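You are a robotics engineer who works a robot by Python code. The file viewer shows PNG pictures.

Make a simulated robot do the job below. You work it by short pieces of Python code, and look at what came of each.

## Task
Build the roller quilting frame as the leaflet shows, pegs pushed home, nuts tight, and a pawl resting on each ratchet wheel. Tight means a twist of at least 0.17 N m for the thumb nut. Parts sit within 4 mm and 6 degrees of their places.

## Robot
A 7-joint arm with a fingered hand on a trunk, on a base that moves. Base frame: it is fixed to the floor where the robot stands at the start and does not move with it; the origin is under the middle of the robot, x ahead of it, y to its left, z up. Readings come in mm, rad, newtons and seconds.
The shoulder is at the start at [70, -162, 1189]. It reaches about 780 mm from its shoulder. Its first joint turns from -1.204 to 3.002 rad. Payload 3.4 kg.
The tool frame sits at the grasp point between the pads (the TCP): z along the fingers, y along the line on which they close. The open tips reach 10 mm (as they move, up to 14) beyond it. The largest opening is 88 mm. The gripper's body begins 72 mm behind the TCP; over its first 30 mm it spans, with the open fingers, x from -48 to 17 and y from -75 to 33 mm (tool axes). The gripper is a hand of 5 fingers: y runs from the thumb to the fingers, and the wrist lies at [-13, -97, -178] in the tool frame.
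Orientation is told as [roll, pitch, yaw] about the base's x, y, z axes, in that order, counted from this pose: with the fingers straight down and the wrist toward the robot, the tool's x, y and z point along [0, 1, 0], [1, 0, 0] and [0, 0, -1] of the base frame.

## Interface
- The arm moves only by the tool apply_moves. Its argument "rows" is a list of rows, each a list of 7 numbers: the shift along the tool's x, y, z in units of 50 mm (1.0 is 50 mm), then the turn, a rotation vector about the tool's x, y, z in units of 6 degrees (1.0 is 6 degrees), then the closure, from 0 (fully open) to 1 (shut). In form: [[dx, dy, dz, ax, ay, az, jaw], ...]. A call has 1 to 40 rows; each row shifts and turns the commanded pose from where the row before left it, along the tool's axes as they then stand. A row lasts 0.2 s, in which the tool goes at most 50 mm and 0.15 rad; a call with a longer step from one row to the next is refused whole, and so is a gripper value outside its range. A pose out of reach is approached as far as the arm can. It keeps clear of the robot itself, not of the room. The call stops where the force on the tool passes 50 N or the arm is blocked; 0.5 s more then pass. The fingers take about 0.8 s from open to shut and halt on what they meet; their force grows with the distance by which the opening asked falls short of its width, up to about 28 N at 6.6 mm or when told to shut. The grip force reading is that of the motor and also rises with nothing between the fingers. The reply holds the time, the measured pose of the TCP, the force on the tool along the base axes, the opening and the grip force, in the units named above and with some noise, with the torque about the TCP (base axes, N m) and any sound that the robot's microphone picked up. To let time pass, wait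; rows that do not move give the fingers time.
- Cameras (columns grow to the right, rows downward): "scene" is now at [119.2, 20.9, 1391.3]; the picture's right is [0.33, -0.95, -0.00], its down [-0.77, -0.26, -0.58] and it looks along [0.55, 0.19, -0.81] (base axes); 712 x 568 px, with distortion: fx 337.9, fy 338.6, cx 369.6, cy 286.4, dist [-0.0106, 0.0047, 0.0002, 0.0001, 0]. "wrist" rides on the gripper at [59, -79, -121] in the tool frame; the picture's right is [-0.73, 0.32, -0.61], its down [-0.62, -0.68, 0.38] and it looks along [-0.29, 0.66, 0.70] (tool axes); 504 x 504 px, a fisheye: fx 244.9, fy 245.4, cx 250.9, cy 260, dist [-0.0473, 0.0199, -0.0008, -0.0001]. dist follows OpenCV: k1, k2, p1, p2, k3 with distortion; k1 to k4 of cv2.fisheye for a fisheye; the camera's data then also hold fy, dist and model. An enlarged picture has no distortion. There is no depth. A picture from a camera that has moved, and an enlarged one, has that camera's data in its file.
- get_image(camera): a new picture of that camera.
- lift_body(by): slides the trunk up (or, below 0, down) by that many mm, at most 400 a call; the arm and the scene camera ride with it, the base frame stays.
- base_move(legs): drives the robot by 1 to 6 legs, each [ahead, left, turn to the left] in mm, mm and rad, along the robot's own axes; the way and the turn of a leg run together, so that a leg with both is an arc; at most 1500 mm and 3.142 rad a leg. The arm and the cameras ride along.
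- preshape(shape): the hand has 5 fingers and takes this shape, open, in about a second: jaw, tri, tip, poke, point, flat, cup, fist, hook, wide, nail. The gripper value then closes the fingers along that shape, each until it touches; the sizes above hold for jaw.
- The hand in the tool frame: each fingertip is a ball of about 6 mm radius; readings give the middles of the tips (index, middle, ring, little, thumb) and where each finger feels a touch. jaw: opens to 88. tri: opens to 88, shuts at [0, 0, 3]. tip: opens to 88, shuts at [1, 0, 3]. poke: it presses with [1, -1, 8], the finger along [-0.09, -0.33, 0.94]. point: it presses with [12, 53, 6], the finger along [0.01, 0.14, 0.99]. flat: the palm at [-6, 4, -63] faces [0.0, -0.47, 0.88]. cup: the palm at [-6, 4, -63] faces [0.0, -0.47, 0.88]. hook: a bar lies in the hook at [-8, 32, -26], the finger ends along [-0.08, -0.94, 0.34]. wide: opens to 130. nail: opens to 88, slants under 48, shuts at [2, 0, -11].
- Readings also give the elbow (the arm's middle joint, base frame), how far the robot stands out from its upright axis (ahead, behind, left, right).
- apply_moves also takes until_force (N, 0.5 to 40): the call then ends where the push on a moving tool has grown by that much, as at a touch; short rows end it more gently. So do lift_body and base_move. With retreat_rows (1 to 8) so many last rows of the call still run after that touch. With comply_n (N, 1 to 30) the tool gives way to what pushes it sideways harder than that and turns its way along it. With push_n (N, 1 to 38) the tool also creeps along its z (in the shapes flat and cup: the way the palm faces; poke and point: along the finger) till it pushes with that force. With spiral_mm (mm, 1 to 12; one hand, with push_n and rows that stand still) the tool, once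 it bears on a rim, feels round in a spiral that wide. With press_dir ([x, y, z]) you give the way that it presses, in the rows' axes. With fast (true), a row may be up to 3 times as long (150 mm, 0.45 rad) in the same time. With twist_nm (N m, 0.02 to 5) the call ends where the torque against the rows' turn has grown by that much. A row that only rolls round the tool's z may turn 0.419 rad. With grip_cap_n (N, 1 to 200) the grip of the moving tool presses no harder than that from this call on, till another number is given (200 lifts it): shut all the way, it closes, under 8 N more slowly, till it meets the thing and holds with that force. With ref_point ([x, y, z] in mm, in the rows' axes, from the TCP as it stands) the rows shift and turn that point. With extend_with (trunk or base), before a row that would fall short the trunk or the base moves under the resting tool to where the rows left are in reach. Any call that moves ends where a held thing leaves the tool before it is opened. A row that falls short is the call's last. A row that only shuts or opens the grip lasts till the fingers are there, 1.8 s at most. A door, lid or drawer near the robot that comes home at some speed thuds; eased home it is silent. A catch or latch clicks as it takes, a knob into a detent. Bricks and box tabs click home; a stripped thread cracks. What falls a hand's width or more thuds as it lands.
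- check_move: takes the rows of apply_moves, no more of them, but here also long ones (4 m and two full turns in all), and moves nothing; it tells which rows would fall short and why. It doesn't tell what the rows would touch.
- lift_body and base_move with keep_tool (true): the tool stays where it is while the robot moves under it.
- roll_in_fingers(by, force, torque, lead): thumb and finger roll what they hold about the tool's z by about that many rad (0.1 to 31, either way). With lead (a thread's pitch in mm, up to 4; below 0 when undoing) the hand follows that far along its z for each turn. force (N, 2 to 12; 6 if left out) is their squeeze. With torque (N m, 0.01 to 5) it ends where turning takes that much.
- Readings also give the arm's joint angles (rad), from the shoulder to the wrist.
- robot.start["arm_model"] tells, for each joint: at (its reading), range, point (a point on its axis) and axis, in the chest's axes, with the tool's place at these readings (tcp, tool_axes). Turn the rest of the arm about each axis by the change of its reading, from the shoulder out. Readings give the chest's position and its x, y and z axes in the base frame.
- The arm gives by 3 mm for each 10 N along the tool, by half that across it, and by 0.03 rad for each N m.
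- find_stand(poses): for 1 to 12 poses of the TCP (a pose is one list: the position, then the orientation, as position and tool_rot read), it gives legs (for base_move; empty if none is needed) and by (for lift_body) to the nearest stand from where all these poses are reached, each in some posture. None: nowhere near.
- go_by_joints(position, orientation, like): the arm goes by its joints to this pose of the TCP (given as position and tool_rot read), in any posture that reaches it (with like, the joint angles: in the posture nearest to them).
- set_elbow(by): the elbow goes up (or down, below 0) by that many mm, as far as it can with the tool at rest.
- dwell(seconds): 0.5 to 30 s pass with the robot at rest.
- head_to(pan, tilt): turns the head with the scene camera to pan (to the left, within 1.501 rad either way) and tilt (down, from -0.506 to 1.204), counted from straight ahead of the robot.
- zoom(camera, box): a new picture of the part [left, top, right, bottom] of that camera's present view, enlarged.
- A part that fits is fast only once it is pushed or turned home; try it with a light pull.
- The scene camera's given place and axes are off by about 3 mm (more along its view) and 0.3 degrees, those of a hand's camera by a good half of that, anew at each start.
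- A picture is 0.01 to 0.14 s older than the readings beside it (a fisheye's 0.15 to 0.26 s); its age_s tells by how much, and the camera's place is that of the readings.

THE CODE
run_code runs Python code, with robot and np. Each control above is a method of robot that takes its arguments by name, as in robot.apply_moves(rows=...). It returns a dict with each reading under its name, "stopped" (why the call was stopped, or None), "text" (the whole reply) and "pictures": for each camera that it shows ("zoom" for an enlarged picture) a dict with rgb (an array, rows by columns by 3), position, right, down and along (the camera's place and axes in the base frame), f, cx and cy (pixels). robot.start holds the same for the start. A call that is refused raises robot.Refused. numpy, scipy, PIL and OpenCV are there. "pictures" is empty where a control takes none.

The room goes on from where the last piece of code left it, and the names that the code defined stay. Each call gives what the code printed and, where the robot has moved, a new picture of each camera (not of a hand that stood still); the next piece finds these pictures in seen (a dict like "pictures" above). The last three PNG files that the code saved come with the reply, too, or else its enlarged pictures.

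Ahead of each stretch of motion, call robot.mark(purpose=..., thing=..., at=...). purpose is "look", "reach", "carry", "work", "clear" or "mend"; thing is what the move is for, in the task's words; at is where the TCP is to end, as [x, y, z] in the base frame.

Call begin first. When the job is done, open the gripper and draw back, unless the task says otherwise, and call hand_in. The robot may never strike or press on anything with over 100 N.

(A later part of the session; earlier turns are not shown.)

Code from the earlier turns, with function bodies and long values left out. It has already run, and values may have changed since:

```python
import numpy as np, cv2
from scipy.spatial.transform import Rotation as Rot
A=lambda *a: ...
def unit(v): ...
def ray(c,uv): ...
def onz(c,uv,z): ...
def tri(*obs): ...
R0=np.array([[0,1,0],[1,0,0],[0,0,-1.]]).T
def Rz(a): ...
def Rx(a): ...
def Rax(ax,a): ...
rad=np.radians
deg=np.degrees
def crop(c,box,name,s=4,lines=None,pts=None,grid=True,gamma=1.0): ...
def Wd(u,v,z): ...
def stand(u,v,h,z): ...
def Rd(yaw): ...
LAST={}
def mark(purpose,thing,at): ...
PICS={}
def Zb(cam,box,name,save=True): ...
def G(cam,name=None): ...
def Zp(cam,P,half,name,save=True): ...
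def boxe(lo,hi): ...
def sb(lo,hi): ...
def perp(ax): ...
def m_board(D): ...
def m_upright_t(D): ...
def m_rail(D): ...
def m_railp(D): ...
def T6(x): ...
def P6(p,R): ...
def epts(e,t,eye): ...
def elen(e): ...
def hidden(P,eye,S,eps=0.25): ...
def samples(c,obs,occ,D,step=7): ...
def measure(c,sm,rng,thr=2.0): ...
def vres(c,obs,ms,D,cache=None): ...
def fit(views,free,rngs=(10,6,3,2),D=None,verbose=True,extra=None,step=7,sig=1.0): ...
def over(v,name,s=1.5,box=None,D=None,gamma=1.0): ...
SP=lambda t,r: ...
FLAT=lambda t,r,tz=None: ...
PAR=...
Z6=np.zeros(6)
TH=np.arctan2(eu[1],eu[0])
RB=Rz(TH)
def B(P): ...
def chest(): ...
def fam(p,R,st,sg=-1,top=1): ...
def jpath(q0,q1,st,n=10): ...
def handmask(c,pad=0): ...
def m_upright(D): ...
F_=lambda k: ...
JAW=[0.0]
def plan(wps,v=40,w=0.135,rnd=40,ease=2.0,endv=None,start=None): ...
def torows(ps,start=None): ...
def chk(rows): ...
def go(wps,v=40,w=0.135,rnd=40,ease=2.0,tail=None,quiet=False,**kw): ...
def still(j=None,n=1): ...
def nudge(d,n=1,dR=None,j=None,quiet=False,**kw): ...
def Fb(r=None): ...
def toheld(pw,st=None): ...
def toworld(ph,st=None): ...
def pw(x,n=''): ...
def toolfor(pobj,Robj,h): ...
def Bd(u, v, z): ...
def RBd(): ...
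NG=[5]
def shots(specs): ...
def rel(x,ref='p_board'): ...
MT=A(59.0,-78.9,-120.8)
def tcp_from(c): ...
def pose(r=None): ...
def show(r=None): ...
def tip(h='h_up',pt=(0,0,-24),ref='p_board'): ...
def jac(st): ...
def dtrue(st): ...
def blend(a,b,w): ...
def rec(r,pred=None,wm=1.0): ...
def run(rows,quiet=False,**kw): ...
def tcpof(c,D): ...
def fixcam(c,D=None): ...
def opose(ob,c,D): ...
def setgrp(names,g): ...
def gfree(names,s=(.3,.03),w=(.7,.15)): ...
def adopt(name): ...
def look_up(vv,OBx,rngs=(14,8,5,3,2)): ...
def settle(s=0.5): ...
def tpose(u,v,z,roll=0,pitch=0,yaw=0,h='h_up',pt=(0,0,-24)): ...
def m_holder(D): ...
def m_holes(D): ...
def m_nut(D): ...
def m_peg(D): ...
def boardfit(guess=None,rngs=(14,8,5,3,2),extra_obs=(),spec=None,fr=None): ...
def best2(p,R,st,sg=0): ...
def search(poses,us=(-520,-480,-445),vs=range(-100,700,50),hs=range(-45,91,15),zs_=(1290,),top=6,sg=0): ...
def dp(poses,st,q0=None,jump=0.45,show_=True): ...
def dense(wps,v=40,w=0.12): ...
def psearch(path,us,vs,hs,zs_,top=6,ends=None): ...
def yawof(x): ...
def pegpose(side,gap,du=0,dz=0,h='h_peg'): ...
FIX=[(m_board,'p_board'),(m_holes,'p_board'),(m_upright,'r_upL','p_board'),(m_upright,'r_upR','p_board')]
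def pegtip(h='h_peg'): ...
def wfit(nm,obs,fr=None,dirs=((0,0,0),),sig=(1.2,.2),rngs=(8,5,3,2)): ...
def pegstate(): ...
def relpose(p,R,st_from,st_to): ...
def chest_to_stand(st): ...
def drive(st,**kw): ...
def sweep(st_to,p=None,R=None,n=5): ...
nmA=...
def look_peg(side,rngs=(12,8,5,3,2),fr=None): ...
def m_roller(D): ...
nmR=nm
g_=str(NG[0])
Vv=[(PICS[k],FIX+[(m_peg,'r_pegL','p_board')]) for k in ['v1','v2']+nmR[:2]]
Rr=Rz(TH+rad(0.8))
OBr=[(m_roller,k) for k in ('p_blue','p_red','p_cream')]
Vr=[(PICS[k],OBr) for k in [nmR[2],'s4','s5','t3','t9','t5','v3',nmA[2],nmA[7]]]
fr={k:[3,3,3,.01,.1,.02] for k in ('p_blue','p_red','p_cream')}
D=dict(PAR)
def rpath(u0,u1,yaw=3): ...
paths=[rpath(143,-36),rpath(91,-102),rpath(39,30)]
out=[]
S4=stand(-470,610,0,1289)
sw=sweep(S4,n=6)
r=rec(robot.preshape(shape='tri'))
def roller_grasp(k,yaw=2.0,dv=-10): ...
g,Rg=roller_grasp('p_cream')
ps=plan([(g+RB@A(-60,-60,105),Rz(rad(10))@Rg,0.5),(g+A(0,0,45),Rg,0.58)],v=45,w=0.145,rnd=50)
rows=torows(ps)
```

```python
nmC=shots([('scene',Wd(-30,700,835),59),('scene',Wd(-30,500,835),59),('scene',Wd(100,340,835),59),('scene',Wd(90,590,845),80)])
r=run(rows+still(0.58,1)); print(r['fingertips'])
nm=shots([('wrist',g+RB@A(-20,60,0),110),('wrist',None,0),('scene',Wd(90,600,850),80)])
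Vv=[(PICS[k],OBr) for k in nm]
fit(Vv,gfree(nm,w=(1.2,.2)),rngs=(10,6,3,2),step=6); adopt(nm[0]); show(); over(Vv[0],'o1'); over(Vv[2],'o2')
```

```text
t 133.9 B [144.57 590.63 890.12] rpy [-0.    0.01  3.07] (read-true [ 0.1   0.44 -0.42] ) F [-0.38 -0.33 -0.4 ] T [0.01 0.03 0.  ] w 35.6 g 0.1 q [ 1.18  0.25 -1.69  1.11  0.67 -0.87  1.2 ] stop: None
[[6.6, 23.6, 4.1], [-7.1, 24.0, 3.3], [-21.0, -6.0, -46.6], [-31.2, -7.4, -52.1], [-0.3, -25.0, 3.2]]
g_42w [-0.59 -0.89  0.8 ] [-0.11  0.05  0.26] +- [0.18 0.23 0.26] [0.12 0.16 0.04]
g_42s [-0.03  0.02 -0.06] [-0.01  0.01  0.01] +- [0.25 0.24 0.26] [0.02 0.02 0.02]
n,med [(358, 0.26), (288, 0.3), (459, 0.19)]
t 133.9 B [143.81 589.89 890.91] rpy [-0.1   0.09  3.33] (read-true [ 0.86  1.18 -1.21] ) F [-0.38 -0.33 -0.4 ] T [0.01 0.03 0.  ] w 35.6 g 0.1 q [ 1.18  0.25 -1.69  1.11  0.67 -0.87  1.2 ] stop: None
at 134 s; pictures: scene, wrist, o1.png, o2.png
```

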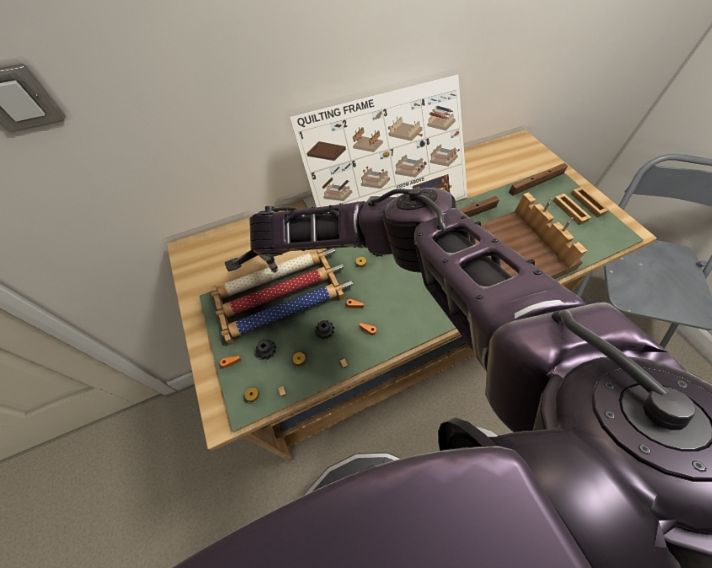

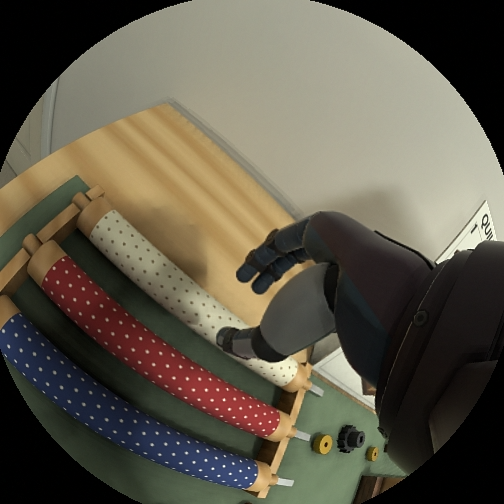

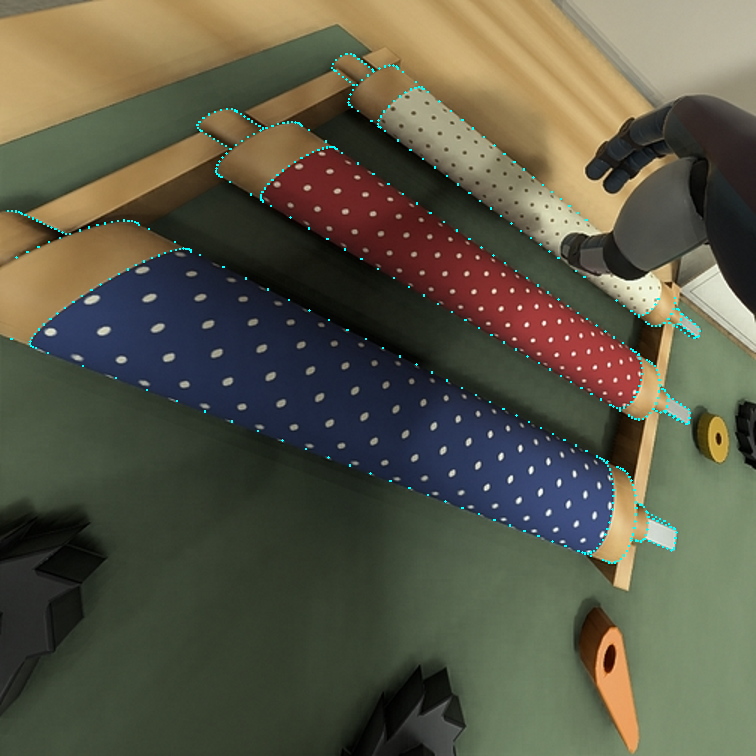

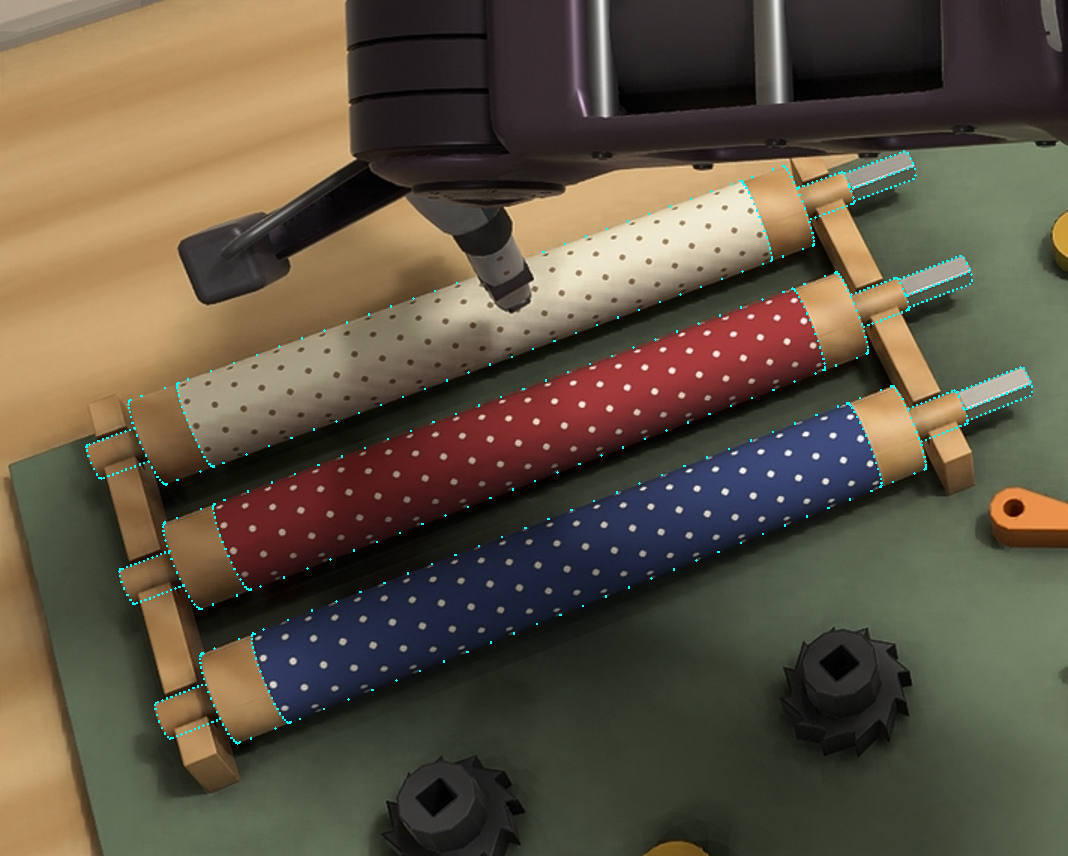

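```python
def roller_grasp(k,dv=-10):
    p,R=T6(PAR[k]); Rg=Rz(np.arctan2(R[1,1],R[0,1])-np.pi/2)@R0
    return p+R@A(0,dv,0)+A(0,0,1.8),Rg
g,Rg=roller_grasp('p_cream')
r=go([(g+A(0,0,25),Rg,0.58),(g,Rg,0.58)],v=16,rnd=8,tail=still(1,1),grip_cap_n=200); print(r['fingertips'])
PAR['h_rol']=toheld(PAR['p_cream']); print(PAR['h_rol'])
mark('carry','roller',Bd(0,-10,52))
def rolpose(u,v,z,tilt=0):
    """roller centre at (u,v,z) of the board, axis along the board; its own spin stays as the hand has it"""
    p,R=T6(PAR['h_rol']); tR=RBd()@R0; ax=tR@R[:,1]; want=RBd()@Rx(rad(tilt))@A(0,1,0); c=np.cross(ax,want)
    tR=Rot.from_rotvec(c*np.arcsin(np.linalg.norm(c))/max(1e-12,np.linalg.norm(c))).as_matrix()@tR
    return Bd(u,v,z)-tR@p,tR
def rolstate():
    p,R=T6(toworld(PAR['h_rol'])); q,Q=T6(PAR['p_board']); f=lambda y:Q.T@(p+R@A(0,y,0)-q)
    return 'mid',f(0),'L',f(116),'R',f(-116),'rpy',deg(Rot.from_matrix(Q.T@R).as_euler('yxz'))
pt,Rt=rolpose(0,0,80); p,R=pose()
ps=plan([(p+A(0,0,100),None,1),(Wd(40,400,990),Rt,1),(pt+A(0,0,55),Rt,1),(pt,Rt,1)],v=42,rnd=[45,60,30])
rows=torows(ps); print(len(rows),chk(rows)); print(np.array([B(x[0]) for x in ps]).round(0).tolist())
```

```text
t 136.7 B [142.92 590.7  845.52] rpy [0.04 0.04 0.91] (read-true [-0.19  0.38 -3.12] ) F [-0.31 -0.03 -0.3 ] T [ 0.02 -0.02  0.03] w 20.1 g 28.2 q [ 1.08  0.17 -1.69  0.93  0.61 -0.79  1.23] stop: None
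    {'touch': [[7.6, 14.1, 2.3], [-8.5, 13.7, 2.9], None, None, [0.3, -13.3, 1.3]]}
[[7.8, 15.5, 2.8], [-8.5, 16.7, 3.2], [-20.9, -6.1, -49.9], [-30.0, -7.6, -54.4], [0.0, -17.6, 1.6]]
[ 9.88 -0.    1.15  2.2   2.2  -0.05]
19 every row is in reach
fingertips at the last pose, as now bent (base frame): [[553.0, 160.0, 932.0], [557.0, 145.0, 932.0], [537.0, 128.0, 985.0], [538.0, 118.0, 990.0], [522.0, 146.0, 933.0]]
[[143.0, 591.0, 857.0], [143.0, 591.0, 889.0], [140.0, 585.0, 929.0], [125.0, 557.0, 953.0], [106.0, 522.0, 962.0], [87.0, 486.0, 970.0], [67.0, 451.0, 978.0], [50.0, 414.0, 985.0], [36.0, 376.0, 989.0], [25.0, 336.0, 990.0], [15.0, 296.0, 990.0], [6.0, 256.0, 990.0], [-4.0, 215.0, 990.0], [-13.0, 175.0, 990.0], [-23.0, 135.0, 990.0], [-32.0, 95.0, 989.0], [-37.0, 77.0, 964.0], [-37.0, 77.0, 943.0], [-37.0, 77.0, 936.0]]
at 137 s; pictures: scene, wrist
```

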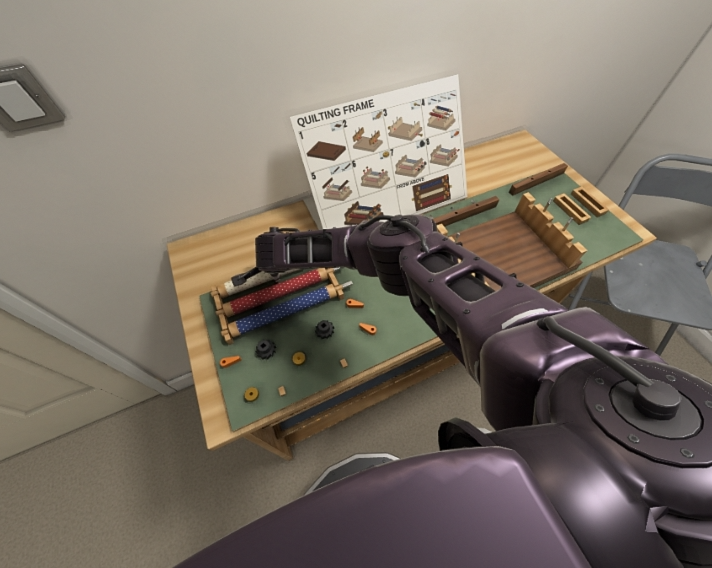

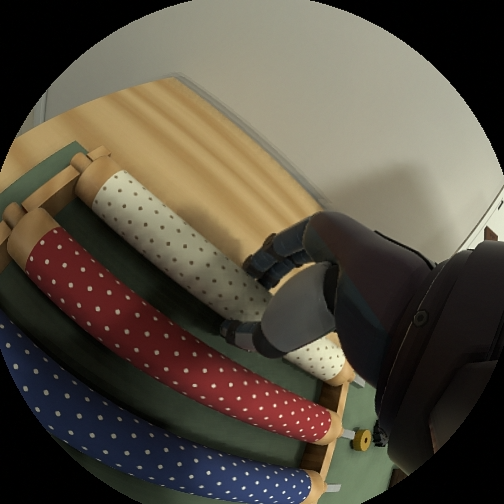

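```python
r=run(rows+still(1,2)); print(r['fingertips'])
FIX=[(m_board,'p_board'),(m_upright,'r_upL','p_board'),(m_upright,'r_upR','p_board')]
def look_rol(u,rngs=(14,9,5,3,2)):
    nm=shots([('wrist',Bd(u,110,65),70),('wrist',None,0),('scene',Bd(u,120,65),59),('scene',Bd(u,-135,65),59),('wrist',Bd(u,-125,65),50)])
    wfit(nm,FIX,dirs=[(0,0,0),(0,1.5,0),(0,-1.5,0)])
    Vv=[(PICS[k],[(m_roller,'h_rol','held')]+FIX) for k in nm]
    fit(Vv,{'h_rol':SP(2,3),**gfree(nm,w=(1,.15))},rngs=rngs,step=6); adopt(nm[0]); print(rolstate()); over(Vv[0],'o1'); over(Vv[2],'o2'); over(Vv[3],'o3'); return Vv
Vv=look_rol(0)
```

```text
t 141.8 B [-38.7   78.87 934.33] rpy [-0.22 -0.02 -0.25] (read-true [ 0.26 -0.08 -0.33] ) F [-0.18 -0.02 -1.31] T [-0.04 -0.01  0.01] w 7.9 g 28.1 q [ 1.11  1.44 -1.7   1.27  2.05 -0.38 -0.49] stop: None
    {'touch': [[10.5, 18.4, -40.9], [-9.7, 6.0, 0.1], [-18.6, 6.3, -30.0], None, [2.5, -10.4, -19.5]]}
[[6.8, 3.6, 1.6], [-8.1, 6.2, 1.9], [-21.5, -2.7, -55.6], [-30.6, -5.9, -58.1], [6.4, -1.7, -1.1]]
h_rol [10.01  2.51 -0.03  2.24  2.18 -0.07] +- [1.24 0.82 1.24 0.02 0.02 0.04]
g_43w [-0.24  0.36 -0.62] [-0.02  0.03  0.04] +- [0.56 0.46 0.66] [0.14 0.15 0.13]
g_43s [-0.1  -0.07 -0.04] [-0.    0.01 -0.01] +- [0.28 0.27 0.29] [0.02 0.03 0.03]
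n,med [(19, 0.41), (71, 0.36), (74, 0.47), (14, 0.77), (20, 0.65)]
('mid', array([ 0.3 ,  2.73, 79.27]), 'L', array([ -2.17, 118.69,  80.86]), 'R', array([   2.76, -113.23,   77.68]), 'rpy', array([-2.38,  0.78,  1.22]))
at 142 s; pictures: scene, wrist, o1.png, o2.png, o3.png
```

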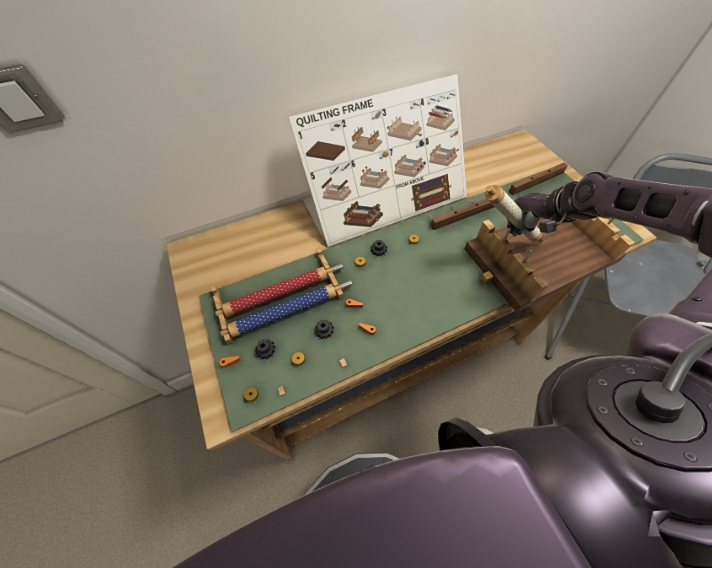

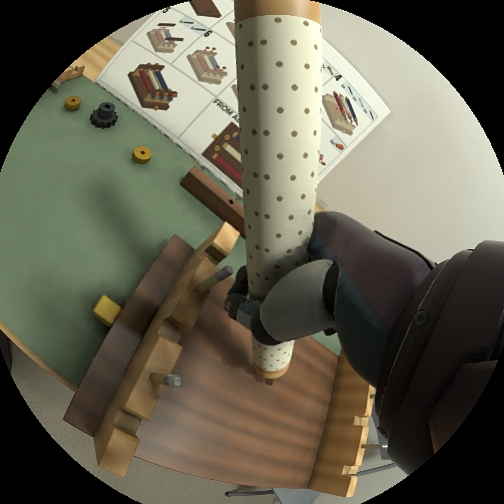

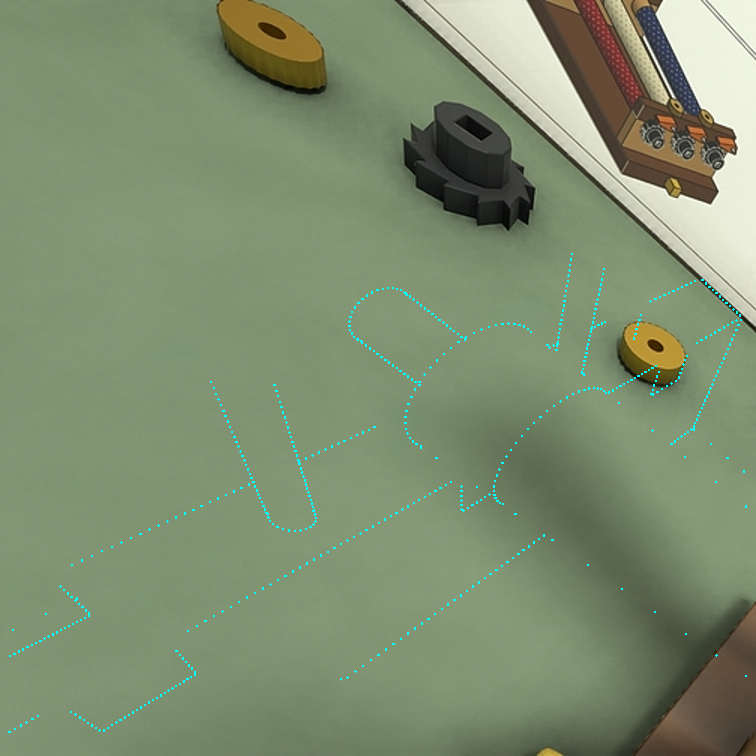

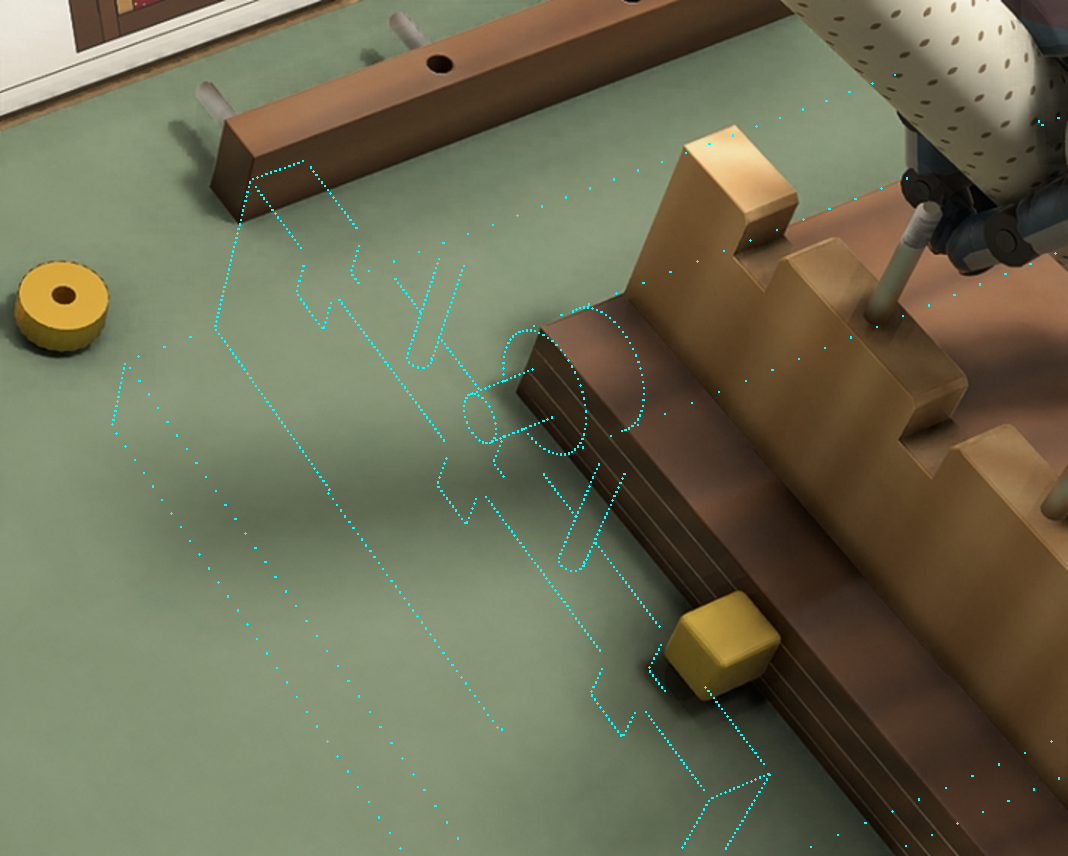

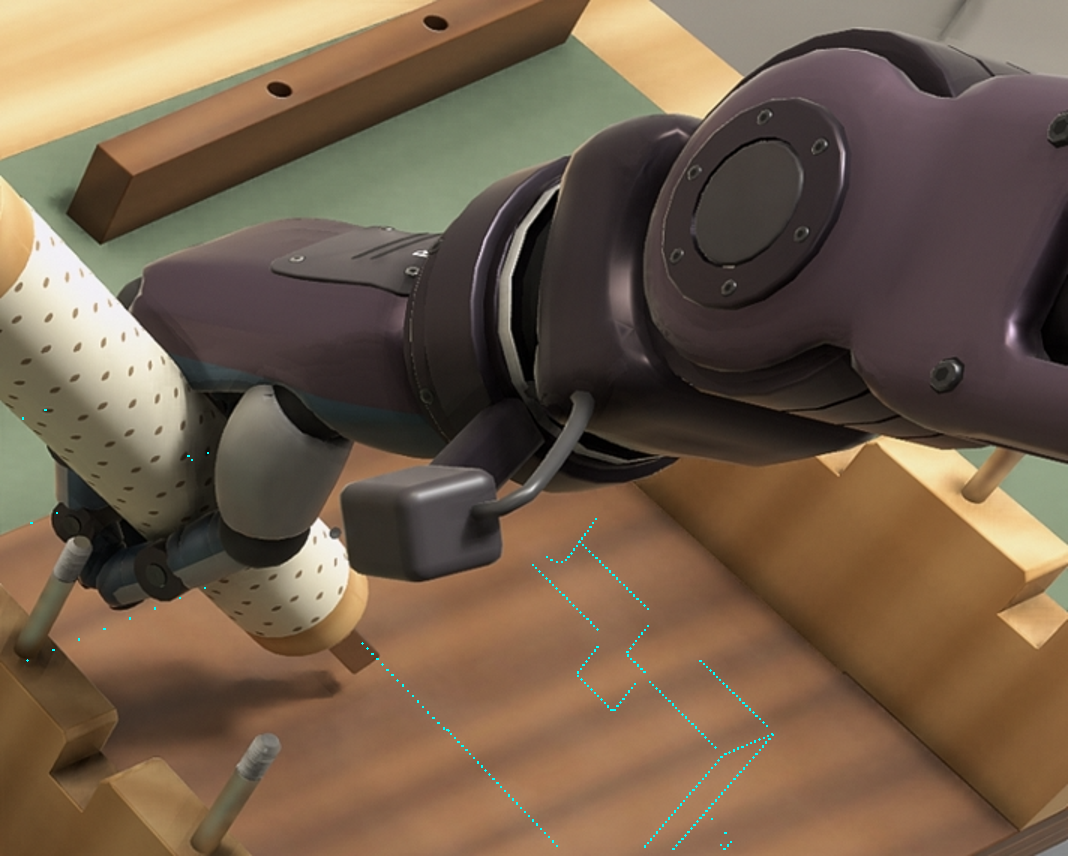

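```python
print(LAST['touch'],LAST['fingertips'])
a=Zb('scene',[440,150,660,326],'x1'); b=Zb('scene',[560,170,660,250],'x2'); c=Zb('wrist',[170,230,400,460],'x3'); G('wrist','x4'); Zb('scene',[470,175,570,255],'x5',False)
NG[0]+=1; setgrp(['x1','x2','x3','x4','x5'],str(NG[0]))
```

```text
[[10.5, 18.4, -40.9], [-9.7, 6.0, 0.1], [-18.6, 6.3, -30.0], None, [2.5, -10.4, -19.5]] [[6.8, 3.6, 1.6], [-8.1, 6.2, 1.9], [-21.5, -2.7, -55.6], [-30.6, -5.9, -58.1], [6.4, -1.7, -1.1]]
at 142 s; pictures: x1.png, x2.png, x3.png
```

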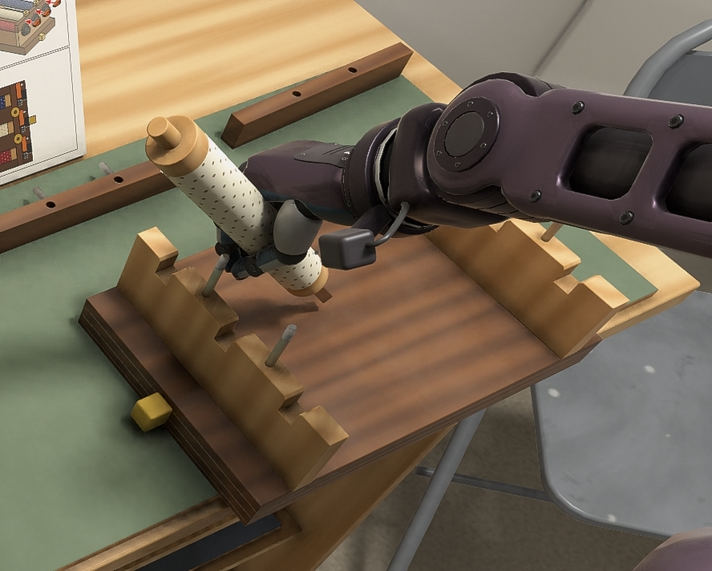

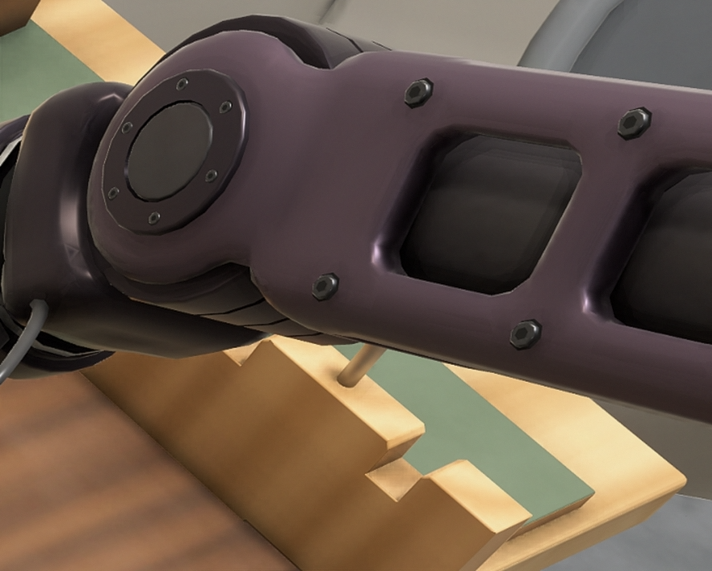

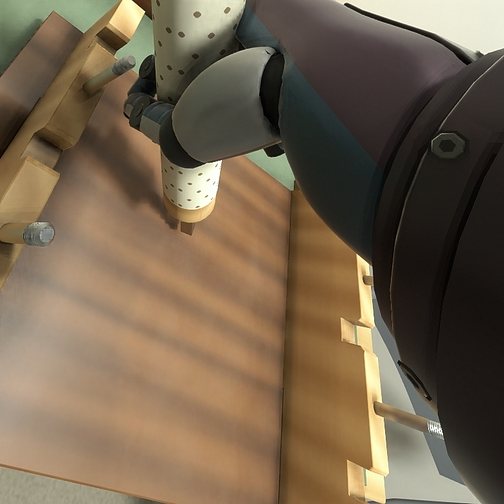

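```python
f=F_('x1'); NL=onz(f,(252,510),854.4); FL=onz(f,(88,298),854.4); NR=onz(f,(602,337),854.4); print(B(NL),B(FL),B(NR))
PAR['p_board1']=PAR['p_board'].copy()
e1=unit(FL-NL); ang=np.arctan2(e1[1],e1[0]); PAR['p_board']=P6((FL+NR)/2,Rz(ang)); PAR['p_board'][2]=854.43
for k in ['x1','x2','x3','x4','x5']: PICS[k]['mask']=None if PICS[k]['cam']=='scene' else PICS[k]['mask']
# roller from two marked points: centre of the left journal's end, tip of the square end
fw=F_('x3'); Pt,e=tri((f,(323,296)),(fw,(188,228))); print('tip',B(Pt),e)
d=ray(f,(158,127)); oo=f['position']; ts=np.linspace(300,900,601); Ls=np.linalg.norm(oo+ts[:,None]*d-Pt,axis=1); i=np.argmin(np.abs(Ls-294)[:400]); Pl=oo+ts[i]*d; print('left',B(Pl),Ls[i])
ay=unit(Pl-Pt); ax=unit(np.cross(ay,[0,0,1])); PAR['h_rol']=toheld(P6(Pt+ay*160,np.c_[ax,ay,np.cross(ax,ay)]))
PAR['r_pegR'][1]=-170.3
FIXP=FIX+[(m_peg,'r_pegL','p_board'),(m_peg,'r_pegR','p_board')]
Vv=[(PICS[k],[(m_roller,'h_rol','held')]+FIXP) for k in ['x1','x3','x4','x5','s43_2','s43_3']]
for k in ['s43_2','s43_3']: PICS[k]['wg']=PICS['x3']['wg']; PICS[k]['grp']=PICS['x1']['grp']; PICS[k]['st']=PICS['x3']['st']
fit(Vv,{'p_board':FLAT(5,3,.1),'h_rol':SP(5,10),**gfree(['x1','x3'],w=(1,.15))},rngs=(16,12,8,5,3,2),step=6); adopt('x3')
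print(rolstate(),'in tool',PAR['h_rol'][:3],T6(PAR['h_rol'])[1][:,1])
for s_ in [(-100,-160),(-100,160),(100,160),(100,-160),(0,-180)]: print(s_,B(Bd(*s_,0)))
over(Vv[0],'o1'); over(Vv[2],'o2',s=2); over(Vv[3],'o3')
```

```text
[-172.48  140.8   854.4 ] [ 27.22 137.88 854.4 ] [-162.41 -186.65  854.4 ]
tip [-54.5   -8.16 872.72] [0.4, 0.4]
left [ -26.25  195.22 1083.46] 294.2250770934188
p_board [-67.87 -22.59 854.43] rpy [0.   0.   1.58] +- [0.47 0.39 0.1 ] [0.   0.   0.04]
h_rol [ 18.64   5.   -46.57  -1.63  -1.87   0.75] +- [0.19 0.19 0.2  0.   0.04 0.05]
g_44s [ 0.    0.15 -0.03] [ 0.02 -0.01  0.01] +- [0.29 0.29 0.25] [0.02 0.02 0.03]
g_44w [-0.   -1.69  0.54] [ 0.04 -0.14 -0.03] +- [0.46 0.4  0.21] [0.04 0.09 0.06]
n,med [(684, 0.3), (375, 0.45), (383, 0.41), (463, 0.43), (361, 0.54), (303, 0.34)]
('mid', array([ 36.89, 118.03, 126.33]), 'L', array([ 51.8 , 197.87, 209.15]), 'R', array([21.98, 38.18, 43.51]), 'rpy', array([  2.76,  45.56, -10.58])) in tool [ 18.64   5.   -46.57] [ 0.69  0.11 -0.72]
(-100, -160) [-163.42 -185.29  854.43]
(-100, 160) [-172.25  134.59  854.43]
(100, 160) [ 27.67 140.11 854.43]
(100, -160) [  36.5  -179.77  854.43]
(0, -180) [ -62.91 -202.52  854.43]
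at 142 s; pictures: o1.png, o2.png, o3.png
```

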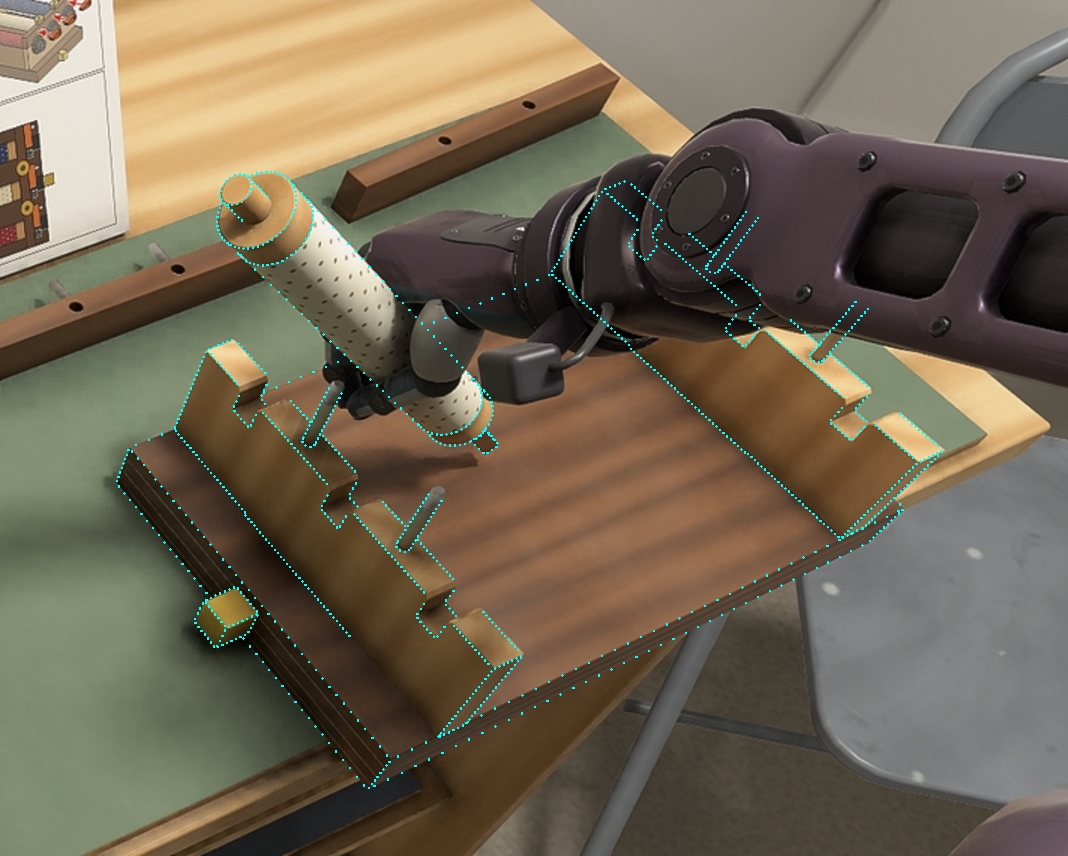

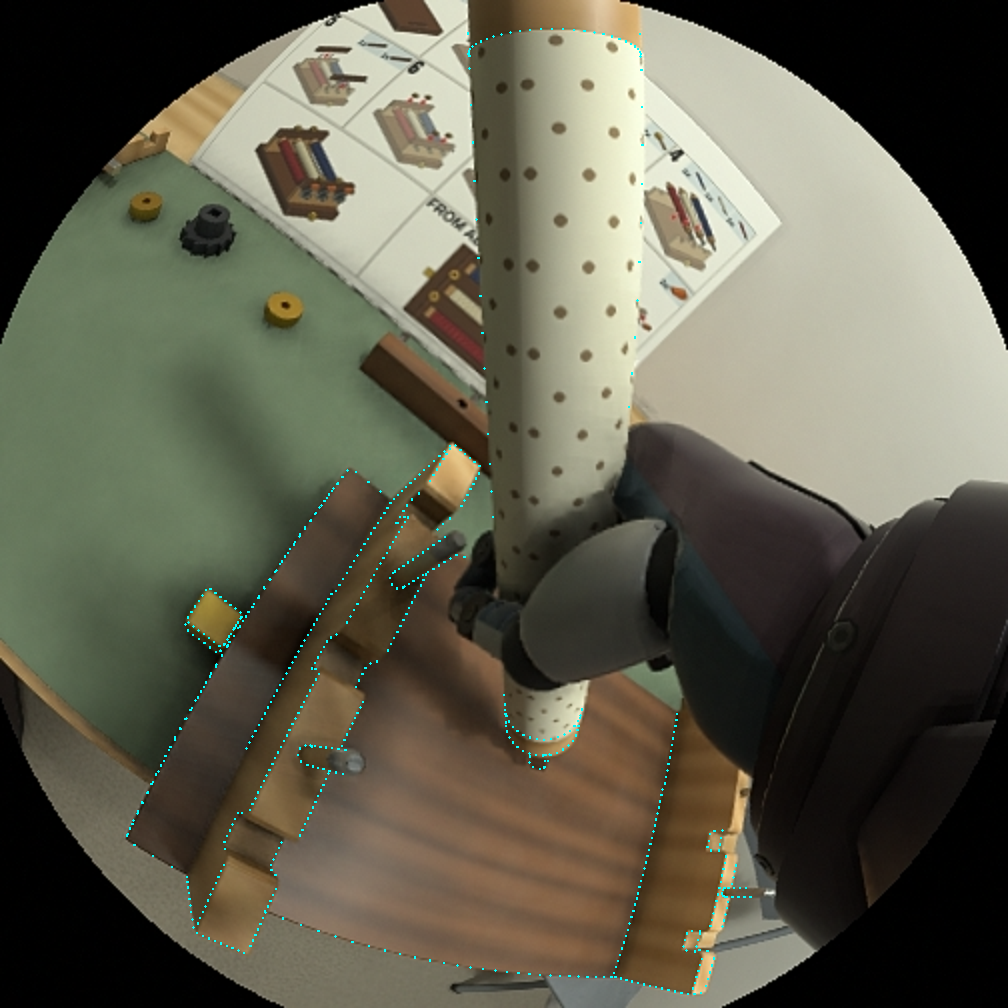

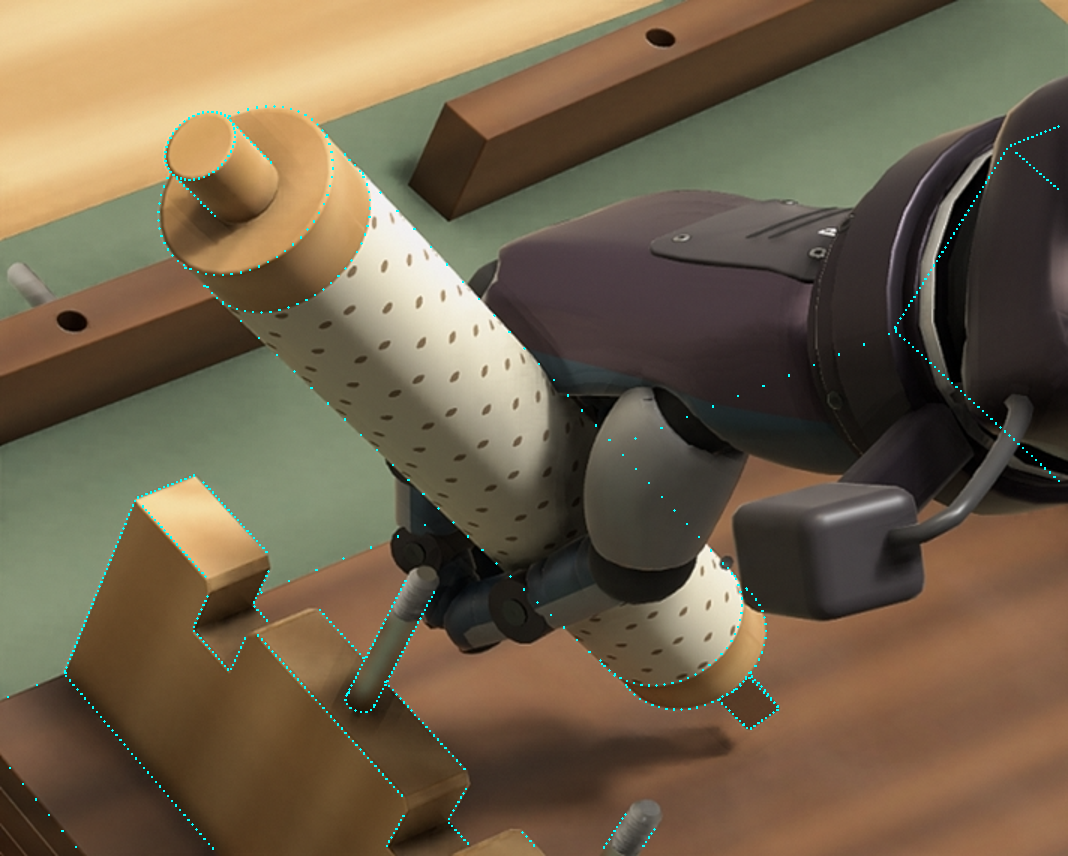

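```python
def rolpose(u,v,z,tilt=0,yaw=0,spin=0,Rref=None):
    p,R=T6(PAR['h_rol']); tR=RBd()@R0 if Rref is None else Rref; ax=tR@R[:,1]; want=RBd()@Rz(rad(yaw))@Rx(rad(tilt))@A(0,1,0); c=np.cross(ax,want)
    tR=Rax(want,rad(spin))@Rot.from_rotvec(c*np.arctan2(np.linalg.norm(c),ax@want)/max(1e-12,np.linalg.norm(c))).as_matrix()@tR
    return Bd(u,v,z)-tR@p,tR
wps=[(*rolpose(30,85,155,42,-8),1),(*rolpose(12,35,160,25,-3),1),(*rolpose(0,0,135,2,0),1),(*rolpose(0,0,88,0,0),1)]
ps=plan(wps,v=25,w=0.09,rnd=20); rows=torows(ps); print(len(rows),chk(rows))
q,Q=T6(PAR['p_board']); hp,hR=T6(PAR['h_rol'])
for p,R,j in ps:
    f=lambda x:(Q.T@(p+R@A(x)-q)).round(0)
    print('tcp',f((0,0,5)),'tip',f(hp-160*hR[:,1]),'Lend',f(hp+134*hR[:,1]),'cam',f(MT),'wrist',f((-13,-97,-178)))
print(dp([(p,R) for p,R,j in ps],chest(),q0=LAST['joint angles'])[0])
```

```text
14 every row is in reach
fingertips at the last pose, as now bent (base frame): [[544.0, 5.0, 918.0], [550.0, -5.0, 928.0], [533.0, 23.0, 978.0], [533.0, 18.0, 988.0], [539.0, 4.0, 921.0]]
tcp [30. 94. 79.] tip [16.  2. 17.] Lend [ 53. 206. 225.] cam [-47. 157. 204.] wrist [-67.  86. 262.]
tcp [28. 79. 91.] tip [ 15. -14.  32.] Lend [ 49. 196. 234.] cam [-50. 144. 215.] wrist [-69.  74. 275.]
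tcp [ 24.  60. 104.] tip [ 13. -37.  48.] Lend [ 42. 182. 242.] cam [-55. 127. 225.] wrist [-73.  60. 287.]
tcp [ 20.  42. 109.] tip [ 10. -60.  62.] Lend [ 36. 176. 237.] cam [-61. 118. 224.] wrist [-78.  56. 292.]
tcp [ 15.  23. 113.] tip [  8. -82.  75.] Lend [ 28. 168. 228.] cam [-68. 108. 220.] wrist [-83.  52. 294.]
tcp [ 11.   4. 116.] tip [   5. -104.   88.] Lend [ 21. 159. 218.] cam [-74.  97. 215.] wrist [-89.  47. 293.]
tcp [  8.  -9. 117.] tip [   4. -119.   97.] Lend [ 16. 155. 205.] cam [-78.  91. 207.] wrist [-93.  48. 289.]
tcp [  6. -19. 116.] tip [   3. -131.  106.] Lend [ 12. 151. 189.] cam [-82.  87. 197.] wrist [-96.  51. 282.]
tcp [  3. -30. 114.] tip [   2. -142.  114.] Lend [  8. 146. 172.] cam [-85.  82. 186.] wrist [-98.  54. 274.]
tcp [  2. -39. 111.] tip [   1. -151.  121.] Lend [  4. 142. 153.] cam [-88.  78. 173.] wrist [-101.   57.  263.]
tcp [  0. -47. 103.] tip [   1. -157.  122.] Lend [  1. 137. 131.] cam [-91.  74. 156.] wrist [-104.   60.  248.]
tcp [ -1. -50.  83.] tip [  -0. -160.  104.] Lend [  0. 134. 108.] cam [-91.  72. 134.] wrist [-104.   60.  226.]
tcp [ -1. -50.  70.] tip [  -0. -160.   92.] Lend [  0. 134.  93.] cam [-91.  72. 120.] wrist [-104.   61.  212.]
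tcp [ -1. -50.  66.] tip [  -0. -160.   88.] Lend [ -0. 134.  88.] cam [-91.  72. 115.] wrist [-104.   61.  207.]
   [-40.  72. 939.] [ 0.79  1.43 -1.32  1.23  2.   -0.43 -0.52] [ 124. -462.  -43.] 0.86
   [-46.  38. 963.] [ 0.74  1.46 -1.19  1.15  2.02 -0.53 -0.66] [ 119. -463.  -38.] 0.84
   [-53.   2. 973.] [ 0.69  1.49 -1.15  1.15  1.9  -0.46 -0.69] [ 112. -465.  -32.] 0.96
   [-60. -29. 976.] [ 0.53  1.49 -1.    1.15  1.72 -0.36 -0.66] [ 107. -465.  -33.] 1.05
   [-64. -50. 972.] [ 0.05  1.44 -0.47  1.18  1.25 -0.32 -0.42] [  97. -464.  -50.] 1.09
   [-67. -66. 962.] [ 0.05  1.4  -0.51  1.16  0.71 -0.26 -0.02] [  98. -462.  -63.] 1.13
   [-67. -69. 924.] [ 0.15  1.29 -0.62  1.04  0.53 -0.21  0.06] [ 108. -452.  -95.] 1.0
0.8375329206087607
at 142 s; pictures: scene, wrist
```

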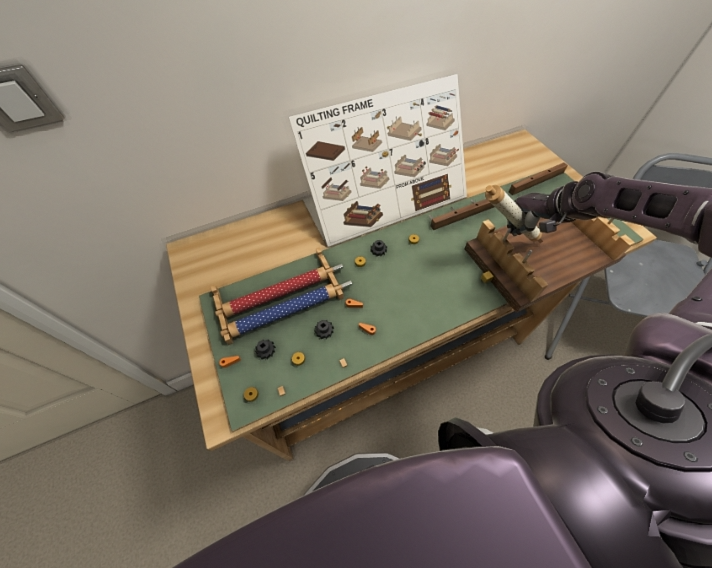

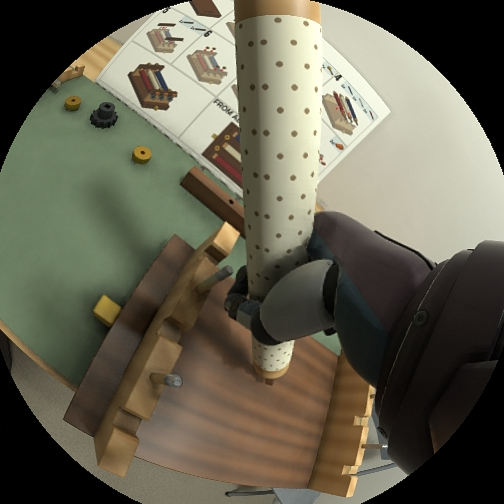

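```python
mark('mend','roller',rolpose(0,0,50)[0])
wps=[(*rolpose(30,85,155,42,-8),1),(*rolpose(12,35,160,25,-3),1),(*rolpose(0,0,118,0,0),1)]
r=go(wps,v=25,w=0.09,rnd=20,tail=still(1,2)); print(r['fingertips'])
def look_rol(u,rngs=(14,9,5,3,2),extra_obs=(),fr=None):
    nm=shots([('wrist',Bd(u,110,70),75),('wrist',None,0),('scene',Bd(u,120,70),59),('scene',Bd(u,-135,70),59),('wrist',Bd(u,-125,70),45)])
    wfit(nm,FIX,dirs=[(0,0,0),(0,1.5,0),(0,-1.5,0)])
    Vv=[(PICS[k],[(m_roller,'h_rol','held')]+FIX+list(extra_obs)) for k in nm]
    f={'h_rol':SP(2,3),**gfree(nm,w=(1,.15))}; f.update(fr or {})
    fit(Vv,f,rngs=rngs,step=6); adopt(nm[0]); print(rolstate()); over(Vv[1],'o1',s=2); over(Vv[2],'o2'); over(Vv[4],'o3'); return Vv
Vv=look_rol(0,fr={'p_board':FLAT(.5,.2,0)})
```

```text
t 145.6 B [-67.36 -69.07 954.79] rpy [-45.49   2.46   7.69] (read-true [0.11 0.83 0.31] ) F [ 0.14  0.08 -0.94] T [-0.05  0.02  0.  ] w 8.3 g 28.3 q [ 0.78  1.47 -1.46  1.17  0.2  -0.21  0.68] stop: None
    {'touch': [[9.1, 19.2, -40.7], [-9.4, 6.4, -0.8], [-18.5, 4.7, -30.8], None, [3.1, -10.1, -19.9]]}
[[5.3, 3.5, 1.4], [-8.1, 6.2, 1.9], [-21.5, -2.7, -55.6], [-30.6, -5.9, -58.1], [6.4, -1.7, -1.1]]
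h_rol [ 17.92   3.97 -46.08  -1.64  -1.88   0.74] +- [0.14 0.15 0.17 0.   0.03 0.04]
g_45w [-0.33  2.42 -1.46] [ 0.02 -0.12 -0.08] +- [0.35 0.35 0.05] [0.05 0.06 0.06]
g_45s [ 0.05 -0.03 -0.11] [ 0.01 -0.01  0.01] +- [0.27 0.27 0.26] [0.02 0.02 0.03]
p_board [-68.03 -23.08 854.43] rpy [0.   0.   1.51] +- [0.34 0.33 0.  ] [0.   0.   0.04]
n,med [(227, 0.27), (321, 0.39), (569, 0.43), (109, 0.35), (250, 0.35)]
('mid', array([ -0.39,   2.11, 118.23]), 'L', array([  0.38, 118.11, 117.4 ]), 'R', array([  -1.16, -113.88,  119.05]), 'rpy', array([-1.25, -0.41, -0.38]))
at 146 s; pictures: scene, wrist, o1.png, o2.png, o3.png
```

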